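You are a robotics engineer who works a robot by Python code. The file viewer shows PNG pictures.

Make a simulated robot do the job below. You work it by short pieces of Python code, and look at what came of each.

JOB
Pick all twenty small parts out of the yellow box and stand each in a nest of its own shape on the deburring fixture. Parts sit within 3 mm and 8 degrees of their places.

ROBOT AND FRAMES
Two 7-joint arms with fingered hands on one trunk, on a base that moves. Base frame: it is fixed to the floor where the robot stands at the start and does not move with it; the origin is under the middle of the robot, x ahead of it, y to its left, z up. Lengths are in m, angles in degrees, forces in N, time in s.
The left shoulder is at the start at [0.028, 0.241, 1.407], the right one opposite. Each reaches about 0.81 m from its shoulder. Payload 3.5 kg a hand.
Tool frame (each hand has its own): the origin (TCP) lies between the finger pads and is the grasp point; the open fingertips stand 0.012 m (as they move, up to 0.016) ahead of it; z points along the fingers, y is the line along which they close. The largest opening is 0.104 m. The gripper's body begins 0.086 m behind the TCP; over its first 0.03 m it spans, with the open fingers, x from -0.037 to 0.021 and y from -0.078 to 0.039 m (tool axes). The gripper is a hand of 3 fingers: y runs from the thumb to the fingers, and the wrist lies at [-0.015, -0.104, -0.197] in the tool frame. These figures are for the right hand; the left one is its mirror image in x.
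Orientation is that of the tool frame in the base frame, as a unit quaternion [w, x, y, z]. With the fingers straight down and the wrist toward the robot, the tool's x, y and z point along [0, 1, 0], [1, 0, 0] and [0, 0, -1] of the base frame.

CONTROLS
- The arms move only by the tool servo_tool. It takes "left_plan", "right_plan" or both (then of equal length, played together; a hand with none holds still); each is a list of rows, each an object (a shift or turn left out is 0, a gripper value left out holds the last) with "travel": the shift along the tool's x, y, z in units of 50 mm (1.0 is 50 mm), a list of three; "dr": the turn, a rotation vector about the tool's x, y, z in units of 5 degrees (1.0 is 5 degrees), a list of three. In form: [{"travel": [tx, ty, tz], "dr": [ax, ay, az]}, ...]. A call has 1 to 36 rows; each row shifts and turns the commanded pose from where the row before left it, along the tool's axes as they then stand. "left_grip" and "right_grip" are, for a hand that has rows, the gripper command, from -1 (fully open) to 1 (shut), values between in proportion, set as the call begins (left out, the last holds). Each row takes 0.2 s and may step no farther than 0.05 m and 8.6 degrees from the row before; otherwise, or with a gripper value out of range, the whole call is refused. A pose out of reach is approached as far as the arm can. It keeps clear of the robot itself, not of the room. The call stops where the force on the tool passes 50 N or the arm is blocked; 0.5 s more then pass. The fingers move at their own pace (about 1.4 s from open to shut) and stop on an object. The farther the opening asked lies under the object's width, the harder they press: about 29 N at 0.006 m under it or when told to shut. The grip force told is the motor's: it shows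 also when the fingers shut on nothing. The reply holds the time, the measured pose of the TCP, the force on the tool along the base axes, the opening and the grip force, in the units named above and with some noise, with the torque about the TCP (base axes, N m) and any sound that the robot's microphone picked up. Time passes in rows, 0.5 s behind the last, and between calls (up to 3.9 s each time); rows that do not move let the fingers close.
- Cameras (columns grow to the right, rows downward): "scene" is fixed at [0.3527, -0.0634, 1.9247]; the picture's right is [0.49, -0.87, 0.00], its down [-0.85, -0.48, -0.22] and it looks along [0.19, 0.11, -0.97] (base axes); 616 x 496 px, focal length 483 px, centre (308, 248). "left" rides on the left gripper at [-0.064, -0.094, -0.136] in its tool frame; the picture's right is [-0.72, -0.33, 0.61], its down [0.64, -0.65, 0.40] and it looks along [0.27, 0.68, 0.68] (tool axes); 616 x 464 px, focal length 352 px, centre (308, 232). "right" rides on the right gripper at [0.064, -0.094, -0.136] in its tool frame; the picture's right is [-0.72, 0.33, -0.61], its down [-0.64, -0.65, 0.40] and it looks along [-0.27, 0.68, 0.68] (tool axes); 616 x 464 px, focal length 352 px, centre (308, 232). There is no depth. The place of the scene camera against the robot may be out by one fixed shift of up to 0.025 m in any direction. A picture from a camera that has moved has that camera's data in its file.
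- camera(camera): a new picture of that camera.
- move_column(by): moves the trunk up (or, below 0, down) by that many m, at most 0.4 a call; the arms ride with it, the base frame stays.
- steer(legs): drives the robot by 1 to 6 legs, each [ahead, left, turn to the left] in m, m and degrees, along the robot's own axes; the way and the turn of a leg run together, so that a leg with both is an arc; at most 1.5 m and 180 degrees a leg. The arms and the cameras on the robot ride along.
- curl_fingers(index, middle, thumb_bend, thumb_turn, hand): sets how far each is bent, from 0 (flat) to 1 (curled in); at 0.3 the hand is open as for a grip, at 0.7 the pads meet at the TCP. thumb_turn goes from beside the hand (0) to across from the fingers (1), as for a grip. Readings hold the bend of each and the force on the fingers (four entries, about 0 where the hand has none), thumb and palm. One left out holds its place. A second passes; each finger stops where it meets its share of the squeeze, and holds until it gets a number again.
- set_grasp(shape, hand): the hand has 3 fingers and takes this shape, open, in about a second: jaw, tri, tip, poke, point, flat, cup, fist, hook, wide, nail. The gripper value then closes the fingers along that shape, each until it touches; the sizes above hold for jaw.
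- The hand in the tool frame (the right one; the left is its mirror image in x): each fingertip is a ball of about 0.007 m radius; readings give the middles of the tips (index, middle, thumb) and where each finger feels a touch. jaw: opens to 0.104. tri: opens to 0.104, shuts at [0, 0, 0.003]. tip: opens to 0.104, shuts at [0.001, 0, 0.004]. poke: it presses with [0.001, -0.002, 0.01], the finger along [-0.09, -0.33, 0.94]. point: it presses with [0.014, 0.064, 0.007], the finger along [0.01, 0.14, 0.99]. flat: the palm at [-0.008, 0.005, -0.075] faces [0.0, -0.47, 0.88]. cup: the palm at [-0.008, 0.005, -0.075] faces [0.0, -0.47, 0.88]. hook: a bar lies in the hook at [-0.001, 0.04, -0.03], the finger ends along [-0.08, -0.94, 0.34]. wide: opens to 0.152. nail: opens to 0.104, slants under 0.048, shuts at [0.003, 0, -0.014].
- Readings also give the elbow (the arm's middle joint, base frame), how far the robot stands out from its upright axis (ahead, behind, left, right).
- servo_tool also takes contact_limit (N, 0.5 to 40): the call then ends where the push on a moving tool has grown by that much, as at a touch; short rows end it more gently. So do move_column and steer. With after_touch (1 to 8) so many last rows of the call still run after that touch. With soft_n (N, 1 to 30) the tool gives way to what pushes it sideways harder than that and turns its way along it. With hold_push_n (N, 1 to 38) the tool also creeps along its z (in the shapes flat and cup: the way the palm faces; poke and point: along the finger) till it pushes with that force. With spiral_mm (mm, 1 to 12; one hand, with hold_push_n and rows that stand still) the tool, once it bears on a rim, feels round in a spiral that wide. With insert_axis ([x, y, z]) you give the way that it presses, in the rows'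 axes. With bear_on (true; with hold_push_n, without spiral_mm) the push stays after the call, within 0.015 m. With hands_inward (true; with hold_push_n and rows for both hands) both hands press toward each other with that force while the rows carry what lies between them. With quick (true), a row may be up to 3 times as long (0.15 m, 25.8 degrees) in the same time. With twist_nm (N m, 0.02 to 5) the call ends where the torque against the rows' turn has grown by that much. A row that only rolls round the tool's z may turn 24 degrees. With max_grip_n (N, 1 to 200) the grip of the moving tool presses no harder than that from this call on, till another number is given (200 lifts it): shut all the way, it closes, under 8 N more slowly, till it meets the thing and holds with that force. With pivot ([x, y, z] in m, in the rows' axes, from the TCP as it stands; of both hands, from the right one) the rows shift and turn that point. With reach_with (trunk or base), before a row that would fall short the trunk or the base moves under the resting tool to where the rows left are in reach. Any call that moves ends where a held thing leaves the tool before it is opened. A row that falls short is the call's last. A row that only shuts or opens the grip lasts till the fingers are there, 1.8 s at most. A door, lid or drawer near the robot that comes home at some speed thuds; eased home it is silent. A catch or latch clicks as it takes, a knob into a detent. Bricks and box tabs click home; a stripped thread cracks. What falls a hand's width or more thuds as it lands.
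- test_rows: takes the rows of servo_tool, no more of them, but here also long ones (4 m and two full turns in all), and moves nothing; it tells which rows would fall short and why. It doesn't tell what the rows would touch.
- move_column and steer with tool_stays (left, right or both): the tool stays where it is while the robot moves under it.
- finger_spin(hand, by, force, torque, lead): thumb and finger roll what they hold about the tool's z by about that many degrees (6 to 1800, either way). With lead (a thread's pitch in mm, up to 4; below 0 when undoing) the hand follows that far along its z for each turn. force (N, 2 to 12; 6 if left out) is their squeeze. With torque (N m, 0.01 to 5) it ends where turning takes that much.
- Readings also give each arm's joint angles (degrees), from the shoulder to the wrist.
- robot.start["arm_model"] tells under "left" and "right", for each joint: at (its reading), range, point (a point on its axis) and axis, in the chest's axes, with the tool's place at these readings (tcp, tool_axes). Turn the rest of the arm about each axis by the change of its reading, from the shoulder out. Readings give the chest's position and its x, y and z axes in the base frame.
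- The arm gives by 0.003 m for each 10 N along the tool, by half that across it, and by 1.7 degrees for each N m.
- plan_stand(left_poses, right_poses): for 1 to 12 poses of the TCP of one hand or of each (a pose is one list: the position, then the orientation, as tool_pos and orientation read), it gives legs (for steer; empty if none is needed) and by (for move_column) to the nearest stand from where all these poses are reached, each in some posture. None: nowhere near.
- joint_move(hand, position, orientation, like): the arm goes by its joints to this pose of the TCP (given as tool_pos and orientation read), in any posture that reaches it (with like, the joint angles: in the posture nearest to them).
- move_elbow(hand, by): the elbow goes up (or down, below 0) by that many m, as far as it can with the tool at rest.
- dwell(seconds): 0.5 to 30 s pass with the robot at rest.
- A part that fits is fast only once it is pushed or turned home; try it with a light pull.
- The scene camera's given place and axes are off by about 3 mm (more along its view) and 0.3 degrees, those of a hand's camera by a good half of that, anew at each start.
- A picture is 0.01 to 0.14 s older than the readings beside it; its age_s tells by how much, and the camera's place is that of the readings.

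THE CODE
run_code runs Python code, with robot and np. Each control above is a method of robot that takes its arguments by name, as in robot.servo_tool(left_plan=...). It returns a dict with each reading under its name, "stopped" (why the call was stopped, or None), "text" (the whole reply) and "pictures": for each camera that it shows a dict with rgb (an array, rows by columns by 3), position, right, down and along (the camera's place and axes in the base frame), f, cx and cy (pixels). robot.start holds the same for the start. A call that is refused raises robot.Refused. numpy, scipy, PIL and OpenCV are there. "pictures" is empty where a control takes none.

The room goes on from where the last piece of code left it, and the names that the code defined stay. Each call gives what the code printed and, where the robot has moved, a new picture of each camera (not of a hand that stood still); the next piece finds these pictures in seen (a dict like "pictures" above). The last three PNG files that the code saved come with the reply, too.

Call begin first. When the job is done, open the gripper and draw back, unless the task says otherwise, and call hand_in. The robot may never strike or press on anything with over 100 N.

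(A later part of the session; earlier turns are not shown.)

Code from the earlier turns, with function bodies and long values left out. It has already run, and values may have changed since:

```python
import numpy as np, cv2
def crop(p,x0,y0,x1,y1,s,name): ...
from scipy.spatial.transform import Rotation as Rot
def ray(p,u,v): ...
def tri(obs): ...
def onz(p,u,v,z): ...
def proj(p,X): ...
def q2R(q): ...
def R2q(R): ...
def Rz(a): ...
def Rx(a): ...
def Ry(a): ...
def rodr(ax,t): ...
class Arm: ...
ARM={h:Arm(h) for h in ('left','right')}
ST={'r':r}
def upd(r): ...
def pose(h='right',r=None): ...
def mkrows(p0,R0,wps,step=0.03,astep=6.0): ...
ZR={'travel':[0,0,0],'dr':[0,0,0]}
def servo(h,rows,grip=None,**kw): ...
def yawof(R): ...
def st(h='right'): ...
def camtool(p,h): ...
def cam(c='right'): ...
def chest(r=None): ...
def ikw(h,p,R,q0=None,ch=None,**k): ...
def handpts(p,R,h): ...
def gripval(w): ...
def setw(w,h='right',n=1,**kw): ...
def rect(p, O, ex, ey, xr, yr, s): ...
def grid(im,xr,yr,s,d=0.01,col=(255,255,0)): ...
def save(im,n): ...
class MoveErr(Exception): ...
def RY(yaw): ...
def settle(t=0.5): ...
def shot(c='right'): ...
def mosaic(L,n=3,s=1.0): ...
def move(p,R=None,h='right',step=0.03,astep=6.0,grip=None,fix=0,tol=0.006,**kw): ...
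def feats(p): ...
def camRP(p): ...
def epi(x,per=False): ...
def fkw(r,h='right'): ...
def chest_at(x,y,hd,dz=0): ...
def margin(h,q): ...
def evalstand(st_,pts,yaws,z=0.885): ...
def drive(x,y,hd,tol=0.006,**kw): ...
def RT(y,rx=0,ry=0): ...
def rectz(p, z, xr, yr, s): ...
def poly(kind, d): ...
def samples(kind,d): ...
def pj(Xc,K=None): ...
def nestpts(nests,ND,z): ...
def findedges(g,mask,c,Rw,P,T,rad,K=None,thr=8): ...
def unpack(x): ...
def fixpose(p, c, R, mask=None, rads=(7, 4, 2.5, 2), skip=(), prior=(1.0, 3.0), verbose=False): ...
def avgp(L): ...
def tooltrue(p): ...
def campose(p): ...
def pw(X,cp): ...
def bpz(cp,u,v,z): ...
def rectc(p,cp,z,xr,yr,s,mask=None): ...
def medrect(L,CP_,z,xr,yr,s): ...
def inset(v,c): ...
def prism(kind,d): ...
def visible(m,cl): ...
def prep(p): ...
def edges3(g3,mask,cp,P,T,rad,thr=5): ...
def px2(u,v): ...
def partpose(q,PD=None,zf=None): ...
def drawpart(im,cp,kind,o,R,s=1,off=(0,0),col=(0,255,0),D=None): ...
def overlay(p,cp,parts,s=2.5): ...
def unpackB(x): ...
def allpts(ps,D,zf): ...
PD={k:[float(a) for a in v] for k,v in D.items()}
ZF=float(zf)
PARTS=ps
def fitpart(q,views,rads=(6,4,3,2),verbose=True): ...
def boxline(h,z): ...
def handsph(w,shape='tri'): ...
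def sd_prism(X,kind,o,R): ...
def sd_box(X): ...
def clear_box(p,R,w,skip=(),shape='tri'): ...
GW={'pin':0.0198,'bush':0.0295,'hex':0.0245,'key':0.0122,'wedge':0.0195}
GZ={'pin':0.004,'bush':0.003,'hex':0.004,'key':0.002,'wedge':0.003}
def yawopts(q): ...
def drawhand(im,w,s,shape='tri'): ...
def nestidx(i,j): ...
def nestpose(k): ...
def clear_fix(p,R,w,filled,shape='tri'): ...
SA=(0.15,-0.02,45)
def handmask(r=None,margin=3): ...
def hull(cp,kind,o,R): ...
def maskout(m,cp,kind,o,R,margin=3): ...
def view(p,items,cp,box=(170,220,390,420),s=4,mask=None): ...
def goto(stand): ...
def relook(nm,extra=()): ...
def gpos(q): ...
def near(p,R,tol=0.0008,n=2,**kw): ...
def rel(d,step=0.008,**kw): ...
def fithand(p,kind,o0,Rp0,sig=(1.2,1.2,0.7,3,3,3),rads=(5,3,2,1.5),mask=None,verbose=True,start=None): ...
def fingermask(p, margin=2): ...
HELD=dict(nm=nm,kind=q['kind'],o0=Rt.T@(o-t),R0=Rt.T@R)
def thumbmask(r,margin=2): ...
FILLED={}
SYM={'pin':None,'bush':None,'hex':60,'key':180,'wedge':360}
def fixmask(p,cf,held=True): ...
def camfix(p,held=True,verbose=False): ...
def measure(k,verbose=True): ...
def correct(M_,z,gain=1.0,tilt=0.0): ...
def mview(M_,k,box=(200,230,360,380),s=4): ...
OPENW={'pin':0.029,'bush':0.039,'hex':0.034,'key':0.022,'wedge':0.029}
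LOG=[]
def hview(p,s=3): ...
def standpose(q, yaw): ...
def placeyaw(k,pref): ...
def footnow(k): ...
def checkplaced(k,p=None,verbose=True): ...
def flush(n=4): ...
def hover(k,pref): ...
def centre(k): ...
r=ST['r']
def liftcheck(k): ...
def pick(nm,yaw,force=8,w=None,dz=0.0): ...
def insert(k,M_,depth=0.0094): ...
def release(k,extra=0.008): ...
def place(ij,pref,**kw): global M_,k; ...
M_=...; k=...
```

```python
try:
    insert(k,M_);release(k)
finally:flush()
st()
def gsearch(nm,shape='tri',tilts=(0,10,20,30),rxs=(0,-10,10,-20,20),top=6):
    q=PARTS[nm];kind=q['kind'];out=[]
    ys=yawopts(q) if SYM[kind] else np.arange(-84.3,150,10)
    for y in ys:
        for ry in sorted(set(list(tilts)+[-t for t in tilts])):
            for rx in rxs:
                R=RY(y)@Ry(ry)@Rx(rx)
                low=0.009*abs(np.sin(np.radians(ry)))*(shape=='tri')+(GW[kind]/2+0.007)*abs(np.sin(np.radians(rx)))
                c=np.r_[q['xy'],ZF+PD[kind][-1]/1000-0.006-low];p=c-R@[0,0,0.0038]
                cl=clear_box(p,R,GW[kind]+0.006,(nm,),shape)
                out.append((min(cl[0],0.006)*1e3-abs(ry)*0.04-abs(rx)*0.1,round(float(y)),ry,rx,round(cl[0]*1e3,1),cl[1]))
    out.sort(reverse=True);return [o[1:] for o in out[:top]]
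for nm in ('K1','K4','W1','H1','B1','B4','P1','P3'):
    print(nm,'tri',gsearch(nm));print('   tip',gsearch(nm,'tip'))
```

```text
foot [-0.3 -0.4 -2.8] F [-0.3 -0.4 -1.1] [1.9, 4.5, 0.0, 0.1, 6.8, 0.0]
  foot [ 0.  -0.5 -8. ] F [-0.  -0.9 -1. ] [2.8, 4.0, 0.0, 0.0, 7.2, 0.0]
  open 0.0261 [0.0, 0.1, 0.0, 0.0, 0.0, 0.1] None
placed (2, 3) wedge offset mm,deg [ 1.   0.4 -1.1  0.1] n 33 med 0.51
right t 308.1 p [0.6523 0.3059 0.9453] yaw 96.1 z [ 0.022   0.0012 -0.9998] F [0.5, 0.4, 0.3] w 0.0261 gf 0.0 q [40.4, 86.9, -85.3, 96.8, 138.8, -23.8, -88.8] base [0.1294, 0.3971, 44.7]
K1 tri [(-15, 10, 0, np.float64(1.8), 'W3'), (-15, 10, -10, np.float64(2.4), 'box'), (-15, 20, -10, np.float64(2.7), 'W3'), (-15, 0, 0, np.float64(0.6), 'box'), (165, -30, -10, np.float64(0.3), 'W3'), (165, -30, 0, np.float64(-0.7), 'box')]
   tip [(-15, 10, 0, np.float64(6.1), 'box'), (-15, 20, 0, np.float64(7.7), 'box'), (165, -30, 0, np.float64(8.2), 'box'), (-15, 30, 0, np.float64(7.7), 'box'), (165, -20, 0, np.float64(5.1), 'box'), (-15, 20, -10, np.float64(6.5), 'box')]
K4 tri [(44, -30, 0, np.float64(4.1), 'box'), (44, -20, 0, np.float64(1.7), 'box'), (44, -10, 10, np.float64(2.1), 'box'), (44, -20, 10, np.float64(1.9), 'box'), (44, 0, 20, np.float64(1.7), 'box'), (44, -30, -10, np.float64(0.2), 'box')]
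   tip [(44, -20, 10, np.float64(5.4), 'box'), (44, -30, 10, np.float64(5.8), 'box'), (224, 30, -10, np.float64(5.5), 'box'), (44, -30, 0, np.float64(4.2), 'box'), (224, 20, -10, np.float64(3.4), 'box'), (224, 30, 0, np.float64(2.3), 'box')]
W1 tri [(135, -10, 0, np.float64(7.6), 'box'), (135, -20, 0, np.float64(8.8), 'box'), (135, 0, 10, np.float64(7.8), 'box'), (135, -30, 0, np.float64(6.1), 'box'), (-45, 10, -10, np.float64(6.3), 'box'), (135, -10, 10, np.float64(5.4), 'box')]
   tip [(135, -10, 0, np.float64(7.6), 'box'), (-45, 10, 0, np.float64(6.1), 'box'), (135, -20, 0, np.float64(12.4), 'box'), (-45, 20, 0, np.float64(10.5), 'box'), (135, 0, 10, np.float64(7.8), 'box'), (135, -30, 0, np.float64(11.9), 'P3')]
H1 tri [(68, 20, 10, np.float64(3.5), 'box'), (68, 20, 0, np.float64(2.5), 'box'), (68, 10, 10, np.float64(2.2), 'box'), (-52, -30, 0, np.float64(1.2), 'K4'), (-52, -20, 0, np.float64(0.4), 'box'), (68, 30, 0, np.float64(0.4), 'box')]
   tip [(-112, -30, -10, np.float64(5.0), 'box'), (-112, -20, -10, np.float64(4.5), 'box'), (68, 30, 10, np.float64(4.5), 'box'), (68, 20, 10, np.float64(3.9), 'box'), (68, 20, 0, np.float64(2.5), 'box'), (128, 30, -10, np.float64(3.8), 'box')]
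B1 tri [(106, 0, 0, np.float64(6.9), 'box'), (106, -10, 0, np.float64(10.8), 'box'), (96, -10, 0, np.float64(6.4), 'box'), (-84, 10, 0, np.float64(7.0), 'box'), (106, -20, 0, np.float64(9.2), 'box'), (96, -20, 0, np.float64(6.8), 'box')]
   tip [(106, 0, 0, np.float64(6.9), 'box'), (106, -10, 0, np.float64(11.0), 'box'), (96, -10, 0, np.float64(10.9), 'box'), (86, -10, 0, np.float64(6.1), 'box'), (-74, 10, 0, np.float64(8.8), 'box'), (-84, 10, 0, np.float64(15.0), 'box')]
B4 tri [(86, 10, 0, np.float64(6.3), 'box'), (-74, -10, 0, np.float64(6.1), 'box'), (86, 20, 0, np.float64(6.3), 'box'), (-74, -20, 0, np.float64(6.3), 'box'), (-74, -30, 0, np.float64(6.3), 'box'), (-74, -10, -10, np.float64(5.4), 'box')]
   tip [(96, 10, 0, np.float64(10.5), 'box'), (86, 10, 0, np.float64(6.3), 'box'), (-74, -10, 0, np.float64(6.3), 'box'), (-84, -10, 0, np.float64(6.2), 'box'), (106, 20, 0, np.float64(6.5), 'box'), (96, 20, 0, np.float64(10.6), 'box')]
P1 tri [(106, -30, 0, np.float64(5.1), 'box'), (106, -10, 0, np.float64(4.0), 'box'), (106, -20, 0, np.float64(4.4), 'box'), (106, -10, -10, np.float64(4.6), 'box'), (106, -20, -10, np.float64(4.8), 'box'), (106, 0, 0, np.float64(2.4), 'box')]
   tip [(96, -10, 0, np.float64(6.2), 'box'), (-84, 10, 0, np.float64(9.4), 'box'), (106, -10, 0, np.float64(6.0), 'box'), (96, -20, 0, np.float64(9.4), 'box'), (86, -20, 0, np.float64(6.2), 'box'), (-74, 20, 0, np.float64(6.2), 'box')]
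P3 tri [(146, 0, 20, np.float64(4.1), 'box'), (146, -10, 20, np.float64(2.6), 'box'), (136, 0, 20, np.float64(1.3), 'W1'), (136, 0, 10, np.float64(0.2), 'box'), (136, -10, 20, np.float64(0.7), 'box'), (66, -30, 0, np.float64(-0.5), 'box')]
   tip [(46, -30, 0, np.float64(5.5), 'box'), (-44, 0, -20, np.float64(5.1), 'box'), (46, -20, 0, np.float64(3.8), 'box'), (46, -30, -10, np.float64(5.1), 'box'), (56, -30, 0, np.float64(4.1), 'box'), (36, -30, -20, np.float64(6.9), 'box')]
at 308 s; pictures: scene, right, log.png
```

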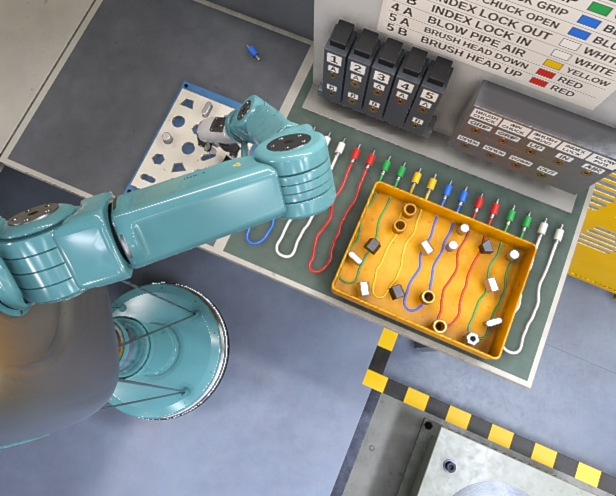

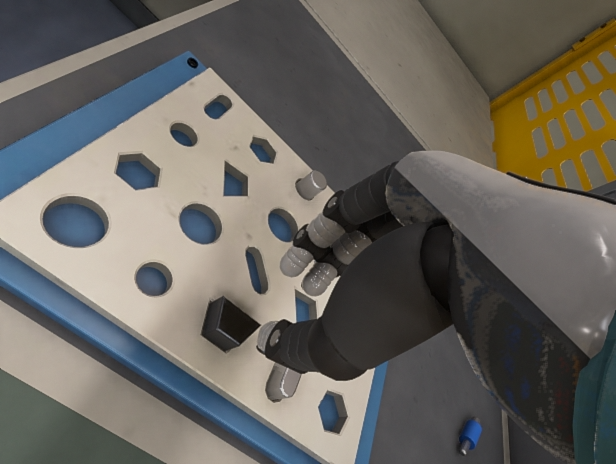

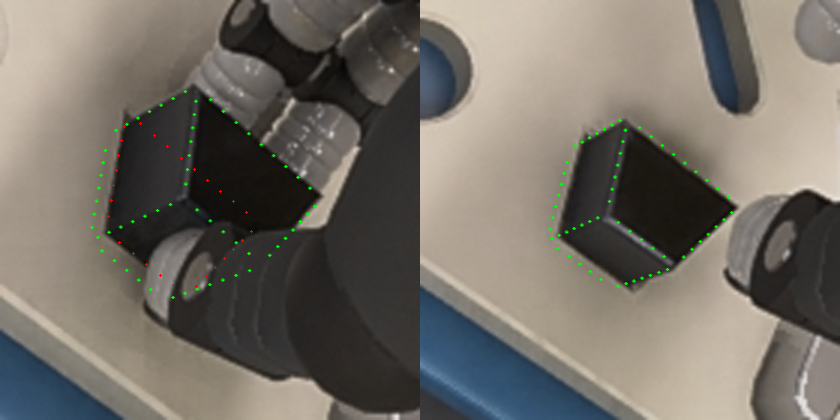

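```python
QN=np.array([-10,42,0,125,25,-72,30.])
def jpath(q0,q1,n=15):
    pc,Rc=chest();return np.array([pc+Rc@ARM['right'].fk(q0+(q1-q0)*t)[0] for t in np.linspace(0,1,n)])
p,R=pose();move([p[0],p[1],1.0],R)
pt=np.array([0.65,0.36,1.04]);move(pt,RY(70));st()
q0=np.array(ST['r']['right_joint angles']);q1,e=ikw('right',pt,RY(50),QN);print(q1,e);J=jpath(q0,q1);print(J.min(0),J.max(0))
```

```text
right t 310.8 p [0.6499 0.36   1.0397] yaw 70.4 z [-0.0036  0.0027 -1.    ] F [0.3, -0.7, -0.3] w 0.0261 gf 0.0 q [40.5, 94.7, -71.8, 119.7, 69.9, -22.8, 8.5] base [0.1294, 0.3971, 44.7]
[-25.0075  51.6438  18.3949 127.0836  45.9149 -63.8126  14.8493] 9.81634883360416e-06
[0.6075 0.36   1.0394] [0.6503 0.4561 1.0488]
at 311 s; pictures: scene, right
```

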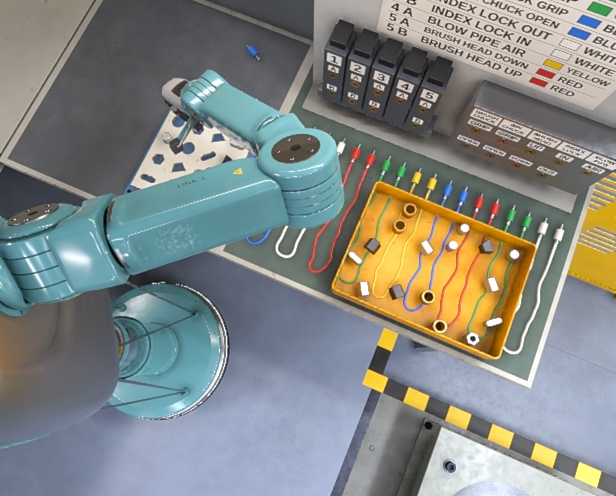

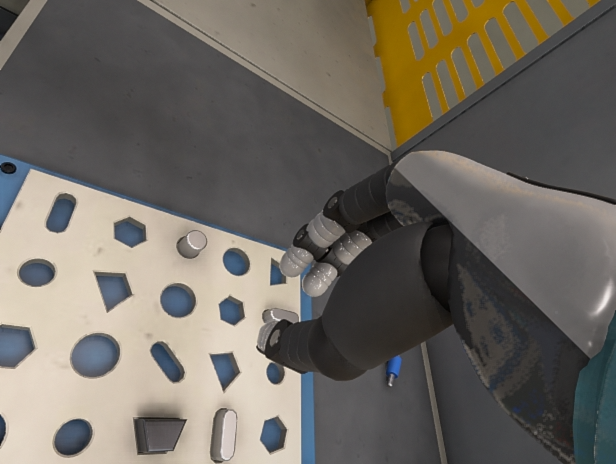

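```python
def reposture(force=False):
    q=np.array(ST['r']['right_joint angles'])
    if not force and q[1]<75 and q[5]<-40 and abs(q[6])<110:return
    b=ST['r']['robot x, y, heading'];p,R=pose()
    if p[2]<0.96:move([p[0],p[1],0.97],R)
    pt=np.array([b[0],b[1],0])+Rz(b[2]-45)@[0.51,-0.04,1.04];move(pt,RY(b[2]+15))
    q0=np.array(ST['r']['right_joint angles']);q1,e=ikw('right',pt,RY(b[2]),QN);J=jpath(q0,q1)
    if e>1e-3 or J[:,2].min()<1.0 or J[:,0].max()>0.74:print('reposture skipped',J.min(0),J.max(0));return
    r=upd(robot.joint_move(hand='right',position=pt.tolist(),orientation=R2q(RY(b[2])),like=q1.tolist()))
    if r['stopped']:raise MoveErr(r['stopped'])
    print('reposture',r['right_joint angles'])
def near(p,R,tol=0.0008,n=2,**kw):
    for k in range(n):
        settle();p0,R0_=pose()
        if np.linalg.norm(p0-p)<tol and np.degrees(Rot.from_matrix(R0_.T@R).magnitude())<0.6:break
        g=0.7;r=servo('right',mkrows(p0,R0_,[(p0+g*(p-p0),R0_@Rot.from_rotvec(g*Rot.from_matrix(R0_.T@R).as_rotvec()).as_matrix())]),**kw)
        if DBG:print('   near',np.round((p0-p)*1e3,1),'->',np.round((pose()[0]-p)*1e3,1))
        if r['stopped']:break
DBG=True
try:
    reposture();pick('P2',75);place((3,3),58)
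    reposture();pick('B3',20);k=nestidx(4,3);M_=hover(k,51)
finally:flush()
```

```text
reposture [-27.0, 48.6, 19.6, 131.2, 40.1, -67.0, 20.8]
pick P2 yaw 75 clear 16.9 box
fitpart d [0.4  1.12 0.  ] n 48 med 0.17
   near [-0.9 -0.5  1.1] -> [-0.5 -0.4  0. ]
at grasp, err mm [-0.4 -0.3  0.1] open 0.0297
grip 0.0126 [2.1, 3.7, 0.0, 0.0, 5.7, 0.0] F [0.3, -0.6, -1.4]
inhand d [ 1.   1.2  0.3  2.3  3.6 -0. ] o [ 0.6  0.8 12.2] n 45 med 0.27
q [-39.5, 56.5, 30.9, 84.4, 101.9, -54.7, -68.7]
place (3, 3) yaw 58.0 clear 5.8 (2, 3)
foot mm [-1.64 -0.58 52.36] yaw 0.0 tilt [3.3 0.2] | cam corr [-0.4 -0.3  0.1] o [ 1.3  0.7 12.2] F [-0.2  0.  -0.8]
foot mm [ 0.5   0.18 27.25] yaw 0.0 tilt [3.4 0.5] | cam corr [-0.5 -0.4  0.2] o [ 1.1  0.8 12.2] F [ 0.1 -0.1 -1. ]
centred after 0 [0.2  0.25 3.92] yaw 0.0 tilt [ 1.9 -0.4] o [ 1.1  0.7 12. ]
  foot [ 0.6 -0.5 -2.6] F [-0.2  0.2 -0.7] [3.8, 4.3, 0.0, 0.0, 7.6, 0.0]
  foot [ 0.3 -0.4 -9.4] F [-0.1  0.6 -0.8] [4.3, 3.5, 0.0, 0.0, 6.7, 0.0]
  open 0.0197 [0.1, 0.0, 0.0, 0.0, 0.1, 0.1] None
placed (3, 3) pin offset mm,deg [-0.5 -0.8 -0.1 -0. ] n 42 med 0.15
reposture [-27.5, 48.2, 20.5, 131.4, 40.8, -67.4, 20.0]
pick B3 yaw 20 clear 14.5 box
fitpart d [-0.88  0.27  0.  ] n 48 med 0.58
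   near [ 1.  -0.8  0.8] -> [0.2 0.4 0.7]
   near [0.2 0.5 0.7] -> [0.2 0.5 0.6]
   near [-0.3  1.1 -0.6] -> [-0.6 -1.5 -1.1]
   near [-0.7 -1.4 -1.1] -> [0.9 0.1 0.3]
   near [ 0.2  1.1 -0.3] -> [-0.1 -0.1  0.4]
at grasp, err mm [-0.1 -0.1  0.4] open 0.0373
grip 0.0242 [4.4, 3.7, 0.1, 0.0, 7.5, 0.1] F [0.0, 0.5, -0.7]
inhand d [-0.5  0.8 -0.2  1.   0.4 -0. ] o [ 0.2  1.2 12.3] n 47 med 0.16
q [-55.9, 18.5, 38.2, 129.2, 33.2, -47.4, 13.7]
STOPPED: stopped in leg 1: the held thing left the tool; the commanded pose is now the measured one
Traceback (most recent call last):
  File "code49", line 23, in <module>
    reposture();pick('B3',20);k=nestidx(4,3);M_=hover(k,51)
                                                ~~~~~^^^^^^
  File "code43", line 4, in hover
    goto(SB);on,Rn=nestpose(k);yaw=placeyaw(k,pref);R=RY(yaw)
    ~~~~^^^^
  File "code36", line 35, in goto
    drive(*stand,tol=0.012)
    ~~~~~^^^^^^^^^^^^^^^^^^
  File "code21", line 14, in drive
    if r['stopped']:raise MoveErr(r['stopped'])
                    ^^^^^^^^^^^^^^^^^^^^^^^^^^^
MoveErr: stopped in leg 1: the held thing left the tool; the commanded pose is now the measured one
at 382 s; pictures: scene, right, left, log.png
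```

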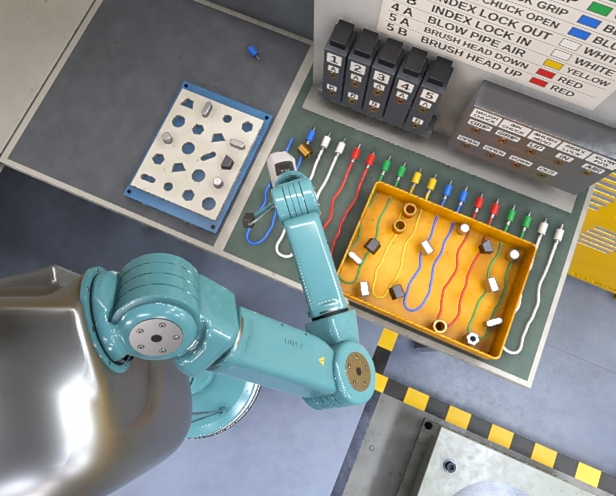

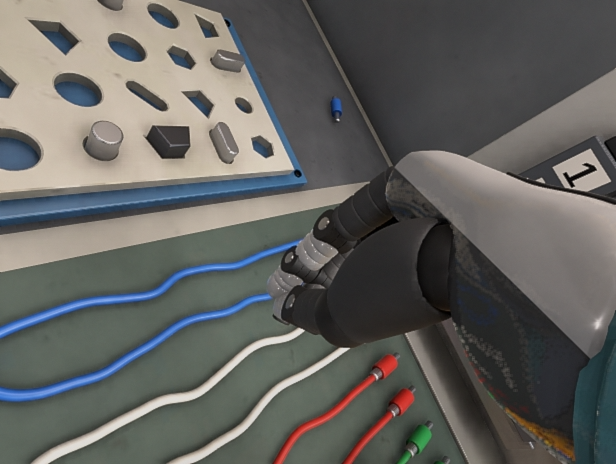

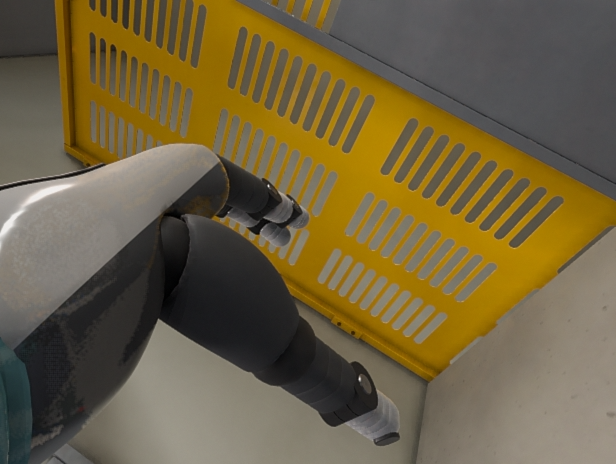

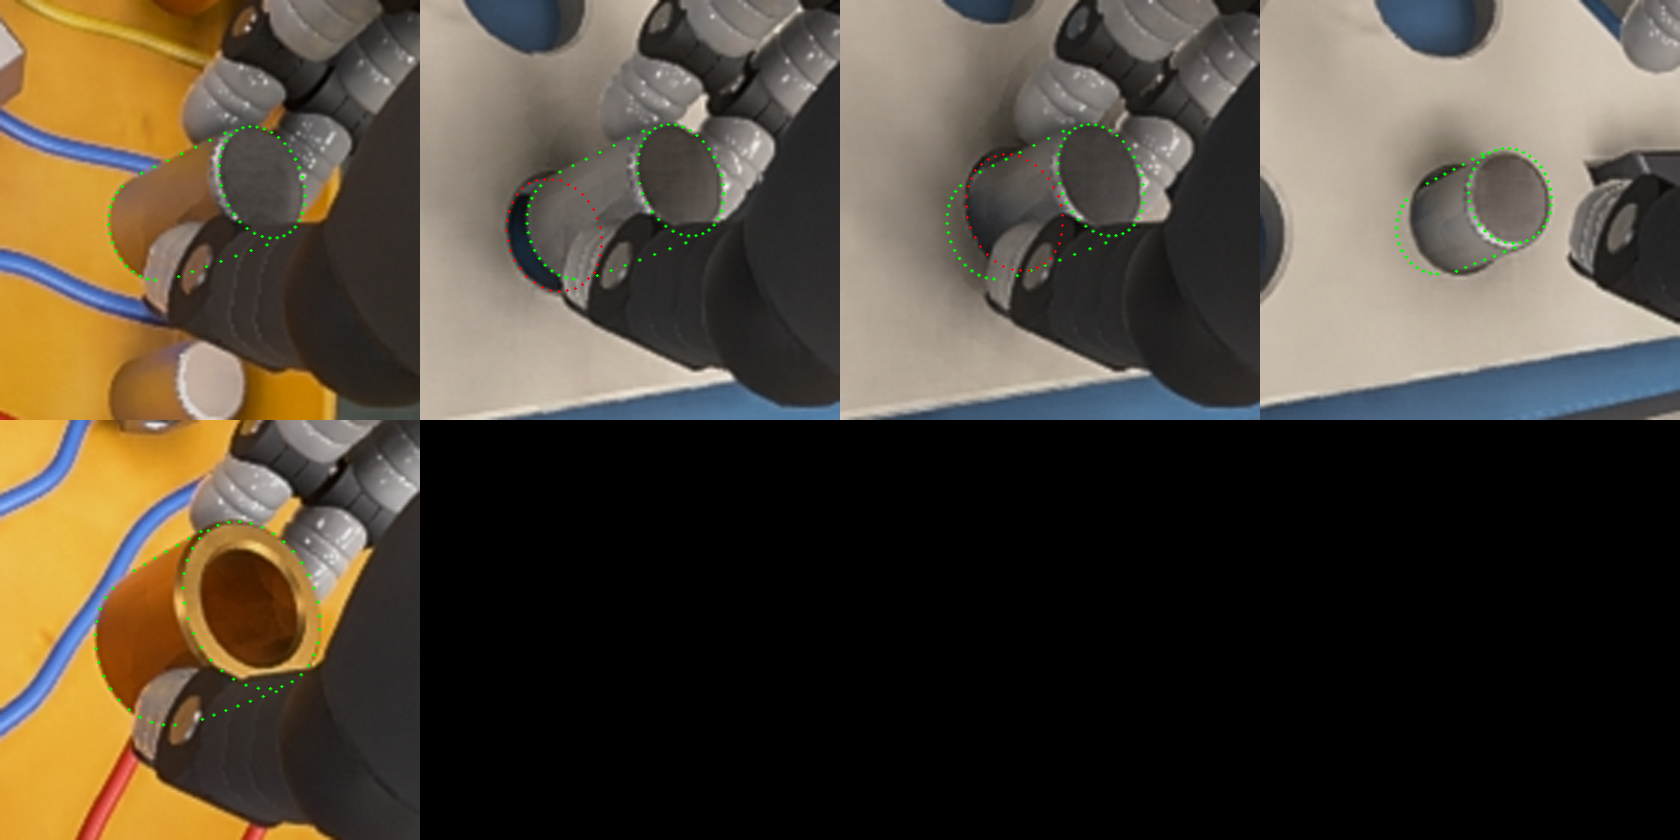

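```python
print(ST['r']['text'])
sc=cam('scene');print(onz(sc,305,151,0.865))
crop(sc,260,110,360,190,8,'a.png')
HELD.clear()
move([0.69,0.06,0.96],RY(40),grip=gripval(0.04));V1=shot()
move([0.70,0.12,0.96],RY(0));V2=shot()
move([0.72,0.08,0.96],RY(75));V3=shot()
save(mosaic([V1,V2,V3]),'b.png')
```

```text
t: 382.1
left_tool_pos: [0.3553, 0.7713, 1.262]
left_orientation: [0.076, 0.519, 0.745, 0.413]
left_wrist_force: [-0.3, -0.6, 0.6]
left_ft_torque: [0.0, 0.0, 0.05]
left_width: 0.1035
left_finger_force: 0.1
left_shape: jaw
left_bend: [0.3, 0.3, 0.3, 0.97]
left_finger forces: [0.1, 0.0, 0.1, 0.1, 0.1, 0.1]
left_fingertips: [[-0.0061, 0.0584, 0.003], [0.0111, 0.0596, 0.0039], [0.0002, -0.0595, 0.0023]]
left_joint angles: [28.0, 51.5, -27.2, 132.4, 9.1, -50.2, 31.5]
left_elbow: [-0.0896, 0.6884, 1.2101]
right_tool_pos: [0.6367, 0.142, 0.9787]
right_orientation: [0.001, 0.424, 0.906, 0.001]
right_wrist_force: [-0.7, -1.4, -0.5]
right_ft_torque: [0.06, 0.04, 0.02]
right_width: 0.0
right_finger_force: 8.0
right_shape: tri
right_bend: [0.71, 0.71, 0.7, 1.0]
right_finger forces: [0.1, 0.1, 0.0, 0.0, 0.0, 0.0]
right_fingertips: [[0.009, 0.0044, 0.005], [-0.0092, 0.0037, 0.0035], [0.0001, -0.0034, 0.0019]]
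right_joint angles: [-38.7, 34.5, 27.6, 126.1, 38.6, -56.9, 7.2]
right_elbow: [0.355, -0.1216, 1.1771]
trunk travel left (down, up): [-0.473, 0.281]
robot x, y, heading: [0.1376, 0.2555, 44.4]
stands out: [0.569, 0.24, 0.542, 0.502]
chest position: [0.1472, 0.2585, 1.3799]
chest axes: [[0.7138, 0.6997, -0.029], [-0.7, 0.7142, 0.0022], [0.0222, 0.0187, 0.9996]]
heard: thud
stopped in leg 1: the held thing left the tool; the commanded pose is now the measured one
[0.7654 0.1753 0.865 ]
at 391 s; pictures: scene, right, left, a.png, b.png
```

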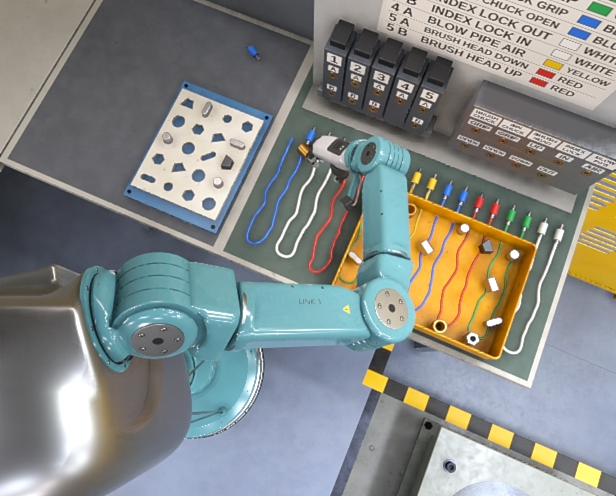

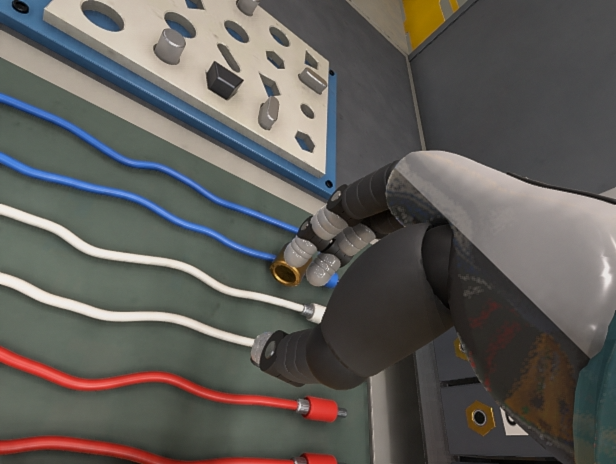

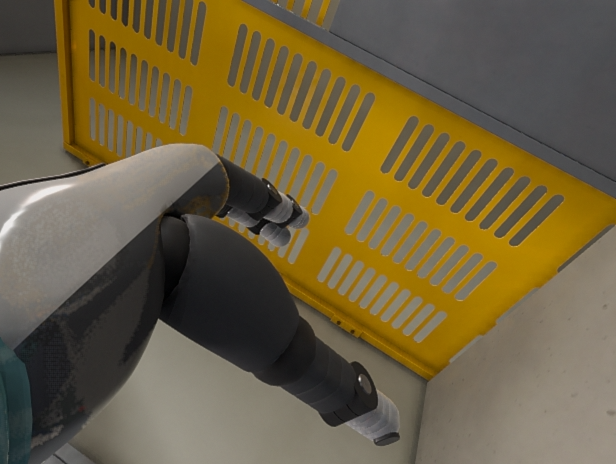

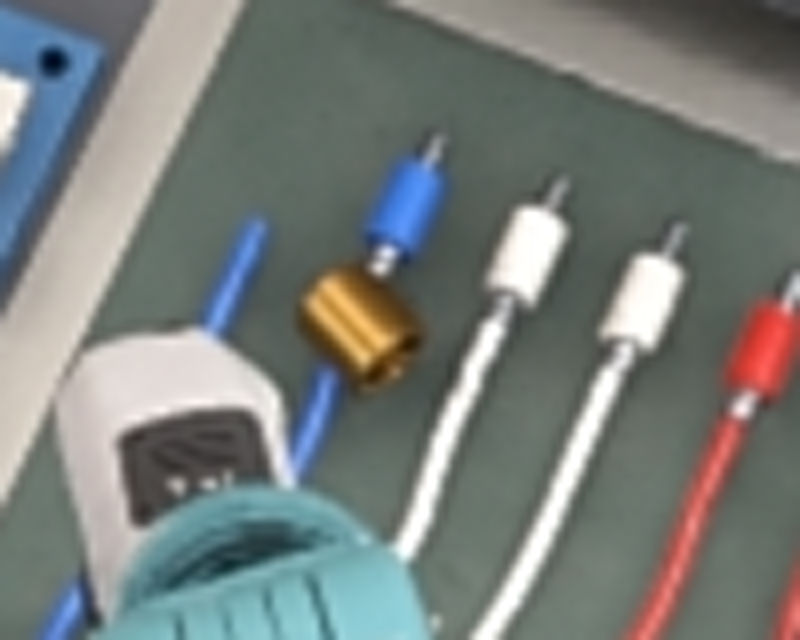

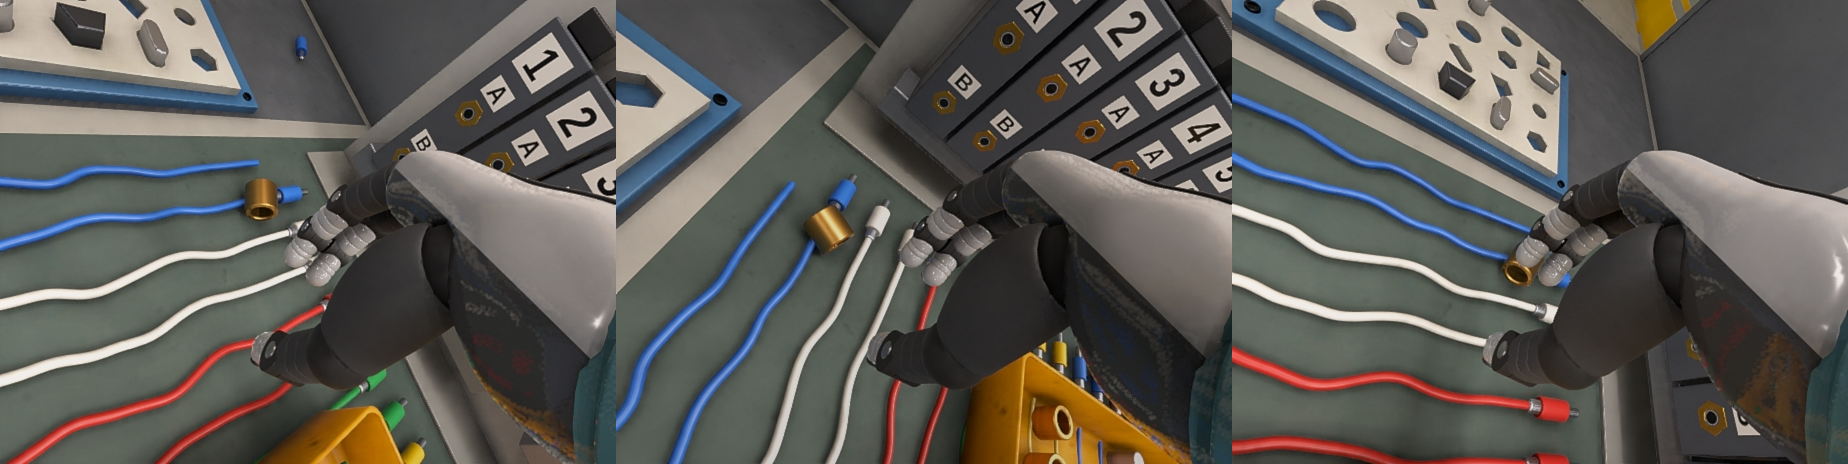

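```python
DBG=False
def tell(tag=''):
    r=ST['r'];print(tag,'t',r['t'],'w',r['right_width'],'gf',r['right_finger_force'],r['right_finger forces'],'tips',np.round(np.array(r['right_fingertips'])*1e3,1).tolist(),'touch',[None if a is None else np.round(np.array(a)*1e3,1).tolist() for a in (r.get('right_touch') or [])])
def approach(nm,R,g,w,shape='tri'):
    q=PARTS[nm];c=clear_box(g,R,w,(nm,),shape);print('approach',nm,'yaw %.0f'%yawof(R),'clear %.1f'%(c[0]*1e3),c[1])
    if c[0]<0.001:raise MoveErr('no room')
    p0,_=pose()
    if p0[2]<0.94:move([p0[0],p0[1],0.955])
    move(g+[0,0,0.08],R,grip=gripval(w+0.0015));move(g+[0,0,0.034],R)
    p,cp,m,q2,v=relook(nm)
    if np.linalg.norm(q2['xy']-q['xy'])>0.003:raise MoveErr('part is not where mapped')
    da=(q2['ang']-q['ang'])/3 if (SYM[q['kind']] or q['lying']) else 0;d=(q2['xy']-q['xy'])/2
    PARTS[nm]=q=dict(q,xy=q['xy']+d,ang=q['ang']+da);R=Rz(da)@R;g=g+np.r_[d,0]
    move(g+[0,0,0.022],R);near(g+[0,0,0.022],R)
    r=rel([0,0,g[2]-pose()[0][2]],contact_limit=3)
    if r['stopped']:st();tell();raise MoveErr('touch on the way down')
    near(g,R,tol=0.0009,n=3,contact_limit=3)
    print('at grasp, err mm',np.round((pose()[0]-g)*1e3,1),'open',ST['r']['right_width'])
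def close(nm,force):
    q=PARTS[nm];r=servo('right',[ZR]*7,1.0,max_grip_n=force)
    p=shot();tell('grip')
    t,Rt=tooltrue(p);o,Rp=partpose(q);HELD.clear();HELD.update(nm=nm,kind=q['kind'],o0=Rt.T@(o-t),R0=Rt.T@Rp);HELD['o'],HELD['R']=HELD['o0'],HELD['R0']
    if ST['r']['right_finger_force']<2:raise MoveErr('no grip')
def inhand(log=True,sig=(1.2,1.2,1.0,4,4,4)):
    p=shot();HELD['o'],HELD['R']=fithand(p,HELD['kind'],HELD['o0'],HELD['R0'],sig=sig,mask=thumbmask(p['r']),start=(HELD['o'],HELD['R']))
    if log:LOG.append(hview(p))
try:
    goto(SA);nm='B2';approach(nm,RY(80),gpos(PARTS[nm]),0.039);close(nm,8)
    rel([0,0,0.01]);inhand();tell()
    for i in range(3):
        settle(3);inhand(i==2);tell()
    for i in range(2):
        for j in range(2):
            rel([-0.02,0,0],step=0.02);rel([0.02,0,0],step=0.02)
        inhand();tell()
finally:flush()
```

```text
approach B2 yaw 80 clear 14.5 box
fitpart d [0.92 0.72 0.  ] n 48 med 0.43
at grasp, err mm [-0.2  0.3  1.1] open 0.039
grip t 408.7 w 0.0233 gf 8.5 [2.4, 4.6, 0.0, 0.0, 7.1, 0.0] tips [[8.1, 19.4, 4.7], [-7.8, 18.8, 4.0], [-0.4, -20.3, 2.9]] touch [[7.1, 14.8, 3.4], [-6.1, 14.5, 3.5], [0.1, -14.1, 3.1]]
inhand d [0.1 1.5 0.1 1.3 2.4 0. ] o [ 0.4  0.9 13. ] n 42 med 0.20
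 t 410.1 w 0.0244 gf 8.5 [2.8, 3.9, 0.0, 0.1, 7.1, 0.0] tips [[8.1, 19.4, 4.7], [-10.3, 18.7, 3.7], [0.3, -19.0, 2.3]] touch [[6.8, 14.6, 2.9], [-7.7, 14.5, 4.1], [1.6, -13.5, 3.3]]
inhand d [-0.3  1.5  0.2  0.9  2.3  0. ] o [ 0.   0.9 13.1] n 43 med 0.17
 t 413.6 w 0.0237 gf 8.1 [2.4, 4.6, 0.0, 0.1, 6.9, 0.0] tips [[8.1, 19.4, 4.7], [-10.3, 18.7, 3.7], [-0.4, -18.7, 3.0]] touch [[6.5, 14.4, 2.6], [-7.3, 13.6, 4.5], [0.7, -13.9, 3.6]]
inhand d [-0.3  1.5  0.1  2.1  2.1  0. ] o [ 0.   0.9 13. ] n 43 med 0.20
 t 417.1 w 0.0248 gf 7.9 [2.9, 4.4, 0.1, 0.0, 7.3, 0.0] tips [[8.1, 19.4, 4.7], [-10.3, 18.7, 3.7], [-0.4, -18.7, 3.0]] touch [[7.2, 15.4, 3.6], [-7.5, 13.8, 3.9], [0.3, -14.3, 3.3]]
inhand d [-0.3  1.5  0.1  2.2  2.1  0. ] o [ 0.   0.9 13. ] n 44 med 0.22
 t 420.6 w 0.0248 gf 8.0 [2.9, 4.5, 0.1, 0.1, 7.2, 0.0] tips [[8.1, 19.4, 4.7], [-10.3, 18.7, 3.7], [-0.4, -18.7, 3.0]] touch [[6.5, 14.9, 3.7], [-7.1, 14.0, 4.4], [-0.6, -14.3, 3.0]]
inhand d [-0.1  1.1  0.3  1.7  2.   0. ] o [ 0.2  0.6 13.2] n 43 med 0.20
 t 424.4 w 0.0239 gf 8.3 [3.4, 4.8, 0.1, 0.0, 7.0, 0.1] tips [[7.3, 19.1, 4.2], [-7.6, 19.0, 4.2], [-0.1, -19.2, 2.6]] touch [[6.3, 13.3, 4.3], [-5.6, 13.3, 4.8], [-0.2, -13.7, 2.9]]
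inhand d [-0.   1.1  0.3  1.   2.   0. ] o [ 0.3  0.5 13.2] n 43 med 0.17
 t 428.1 w 0.0235 gf 8.4 [2.9, 4.0, 0.0, 0.1, 6.8, 0.0] tips [[8.7, 18.9, 4.3], [-8.4, 19.2, 3.5], [-0.1, -19.2, 2.6]] touch [[6.5, 13.8, 4.3], [-7.1, 14.1, 3.8], [0.4, -13.9, 3.1]]
at 428 s; pictures: scene, right, left, log.png
```

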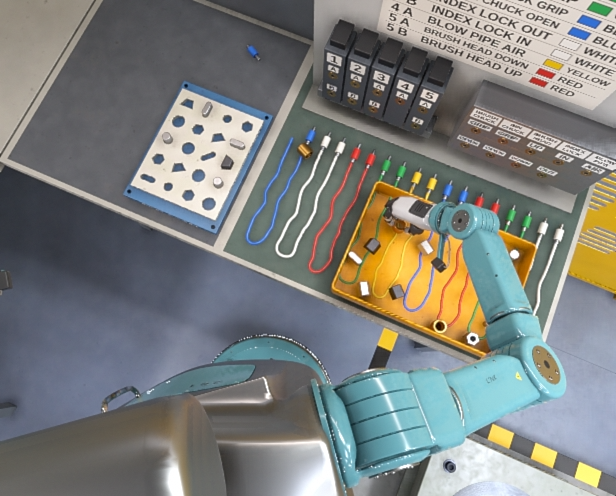

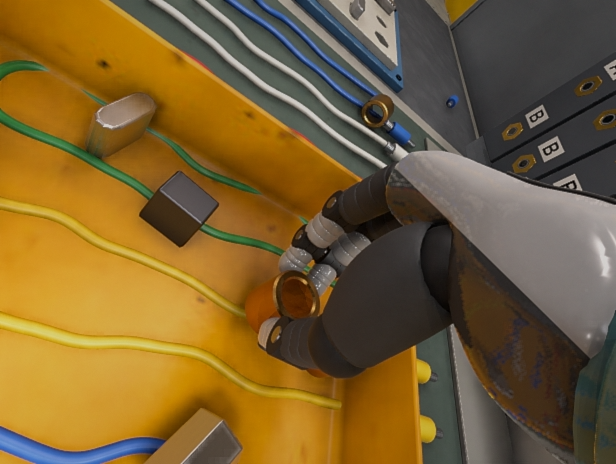

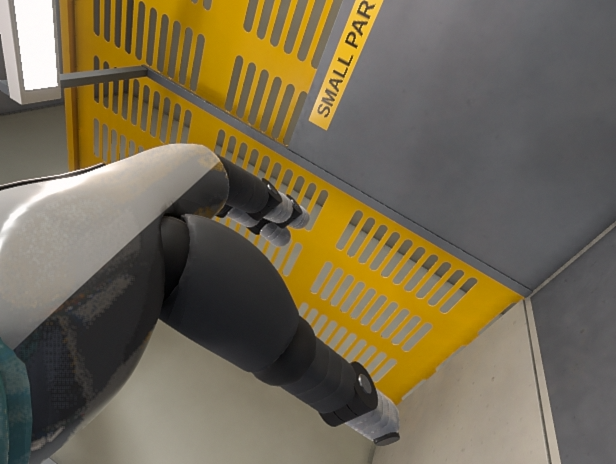

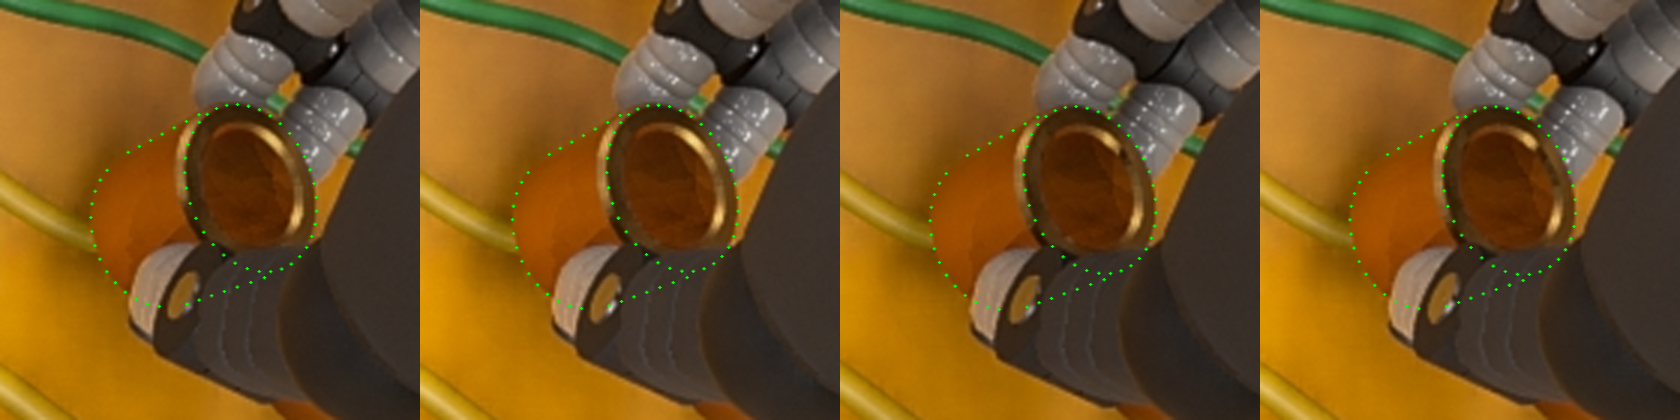

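```python
try:
    rel([0,0,0.035],step=0.02);move([0.64,-0.30,0.925],RY(40));move([0.64,-0.30,0.905]);inhand();tell()
    b=ST['r']['robot x, y, heading']
    for i in range(2):
        for s_ in (1,-1):
            d=Rz(-ST['r']['robot x, y, heading'][2])@[0,0.16*s_,0];t0=ST['r']['t']
            r=upd(robot.steer(legs=[[float(d[0]),float(d[1]),0]]));print('took',r['t']-t0,r['right_tool_pos'],r['right_wrist_force'])
            if r['stopped']:raise MoveErr('x')
            inhand();tell()
finally:flush(5)
```

```text
inhand d [0.1 1.2 0.2 0.9 1.9 0. ] o [ 0.4  0.6 13.1] n 43 med 0.16
 t 432.4 w 0.0235 gf 7.8 [3.0, 4.1, 0.0, 0.1, 6.9, 0.1] tips [[8.7, 18.9, 4.3], [-8.4, 19.2, 3.5], [-0.1, -19.2, 2.6]] touch [[6.9, 13.8, 4.5], [-7.0, 14.0, 3.8], [0.0, -13.4, 3.2]]
took 2.0 [0.6412, -0.1428, 0.904] [-0.1, 0.2, -1.7]
inhand d [0.1 1.3 0.3 1.3 1.8 0. ] o [ 0.4  0.7 13.2] n 43 med 0.15
 t 434.9 w 0.0235 gf 8.3 [2.9, 4.0, 0.0, 0.0, 6.7, 0.0] tips [[8.7, 18.9, 4.3], [-8.4, 19.2, 3.5], [-0.1, -19.2, 2.6]] touch [[7.1, 14.0, 3.6], [-6.3, 13.7, 3.6], [-0.3, -13.8, 2.4]]
took 2.0 [0.6405, -0.3018, 0.9042] [0.0, -0.3, -1.2]
inhand d [0.2 1.2 0.2 0.9 1.9 0. ] o [ 0.5  0.6 13.1] n 43 med 0.14
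 t 437.4 w 0.0235 gf 8.1 [2.9, 4.2, 0.1, 0.1, 6.8, 0.0] tips [[8.7, 18.9, 4.3], [-8.4, 19.2, 3.5], [-0.1, -19.2, 2.6]] touch [[6.8, 14.4, 4.0], [-7.0, 14.3, 4.4], [-0.2, -14.1, 3.3]]
took 1.8000000000000114 [0.6394, -0.142, 0.9043] [-0.2, -0.6, -0.7]
inhand d [0.1 1.3 0.3 1.4 1.8 0. ] o [ 0.4  0.7 13.2] n 43 med 0.15
 t 439.7 w 0.0235 gf 7.8 [2.9, 4.1, 0.1, 0.1, 6.8, 0.0] tips [[8.7, 18.9, 4.3], [-8.4, 19.2, 3.5], [-0.1, -19.2, 2.6]] touch [[6.6, 14.0, 3.3], [-6.5, 13.8, 3.9], [-0.3, -14.0, 2.8]]
took 1.900000000000034 [0.6395, -0.3024, 0.9051] [0.5, 0.4, -1.1]
inhand d [ 0.6  0.7 -0.4 -1.4 -1.2 -0. ] o [ 0.9  0.1 12.5] n 43 med 0.21
 t 442.1 w 0.0235 gf 7.9 [2.8, 4.1, 0.1, 0.0, 6.7, 0.0] tips [[8.7, 18.9, 4.3], [-8.4, 19.2, 3.5], [-0.1, -19.2, 2.6]] touch [[6.8, 14.0, 4.2], [-7.1, 13.7, 4.8], [-0.4, -14.1, 3.1]]
at 442 s; pictures: scene, right
```

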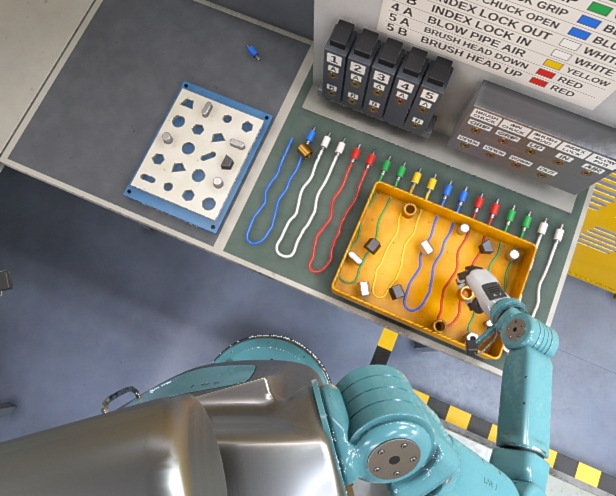

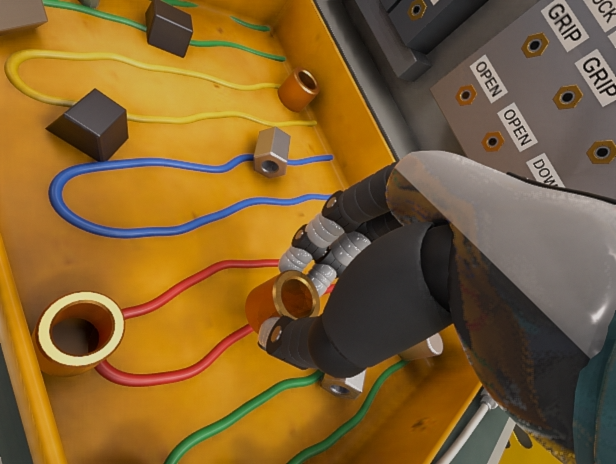

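```python
try:
    servo('right',[ZR]*6,1.0,max_grip_n=13);inhand();tell()
    for s_ in (1,-1):
        d=Rz(-ST['r']['robot x, y, heading'][2])@[0,0.16*s_,0];t0=ST['r']['t']
        r=upd(robot.steer(legs=[[float(d[0]),float(d[1]),0]],contact_limit=15));print('took',r['t']-t0,r['right_tool_pos'],r['right_wrist_force'])
        if r['stopped']:raise MoveErr('x')
        inhand();tell()
finally:flush()
```

```text
inhand d [ 0.7  0.7 -0.4 -0.6 -2.   0. ] o [ 1.   0.1 12.5] n 43 med 0.22
 t 443.9 w 0.0224 gf 13.1 [6.4, 6.8, 0.0, 0.0, 12.3, 0.0] tips [[7.8, 19.2, 4.7], [-9.2, 17.8, 4.1], [0.4, -18.9, 2.7]] touch [[6.7, 15.2, 3.4], [-6.4, 14.2, 3.9], [0.7, -13.6, 3.0]]
took 4.0 [0.6386, -0.1442, 0.903] [-0.2, -0.4, -1.6]
inhand d [ 0.4  0.8 -0.3 -0.4 -2.   0. ] o [ 0.7  0.2 12.6] n 43 med 0.20
 t 448.4 w 0.0221 gf 13.4 [6.4, 7.4, 0.1, 0.0, 12.7, 0.0] tips [[7.8, 19.2, 4.7], [-9.0, 20.1, 3.7], [0.2, -19.5, 3.3]] touch [[6.9, 14.2, 3.7], [-7.2, 13.9, 3.7], [0.6, -13.6, 3.0]]
took 3.6000000000000227 [0.6392, -0.3029, 0.9031] [0.3, -0.5, -0.7]
inhand d [ 0.6  0.5 -0.1 -1.8 -0.9 -0. ] o [ 0.9 -0.1 12.8] n 43 med 0.21
 t 452.5 w 0.0213 gf 12.6 [6.4, 6.2, 0.1, 0.1, 11.9, 0.0] tips [[9.5, 18.2, 3.0], [-9.1, 18.5, 3.9], [0.8, -20.4, 3.0]] touch [[7.0, 14.7, 2.8], [-7.0, 13.8, 3.7], [-0.2, -15.0, 2.7]]
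at 453 s; pictures: scene, log.png
```

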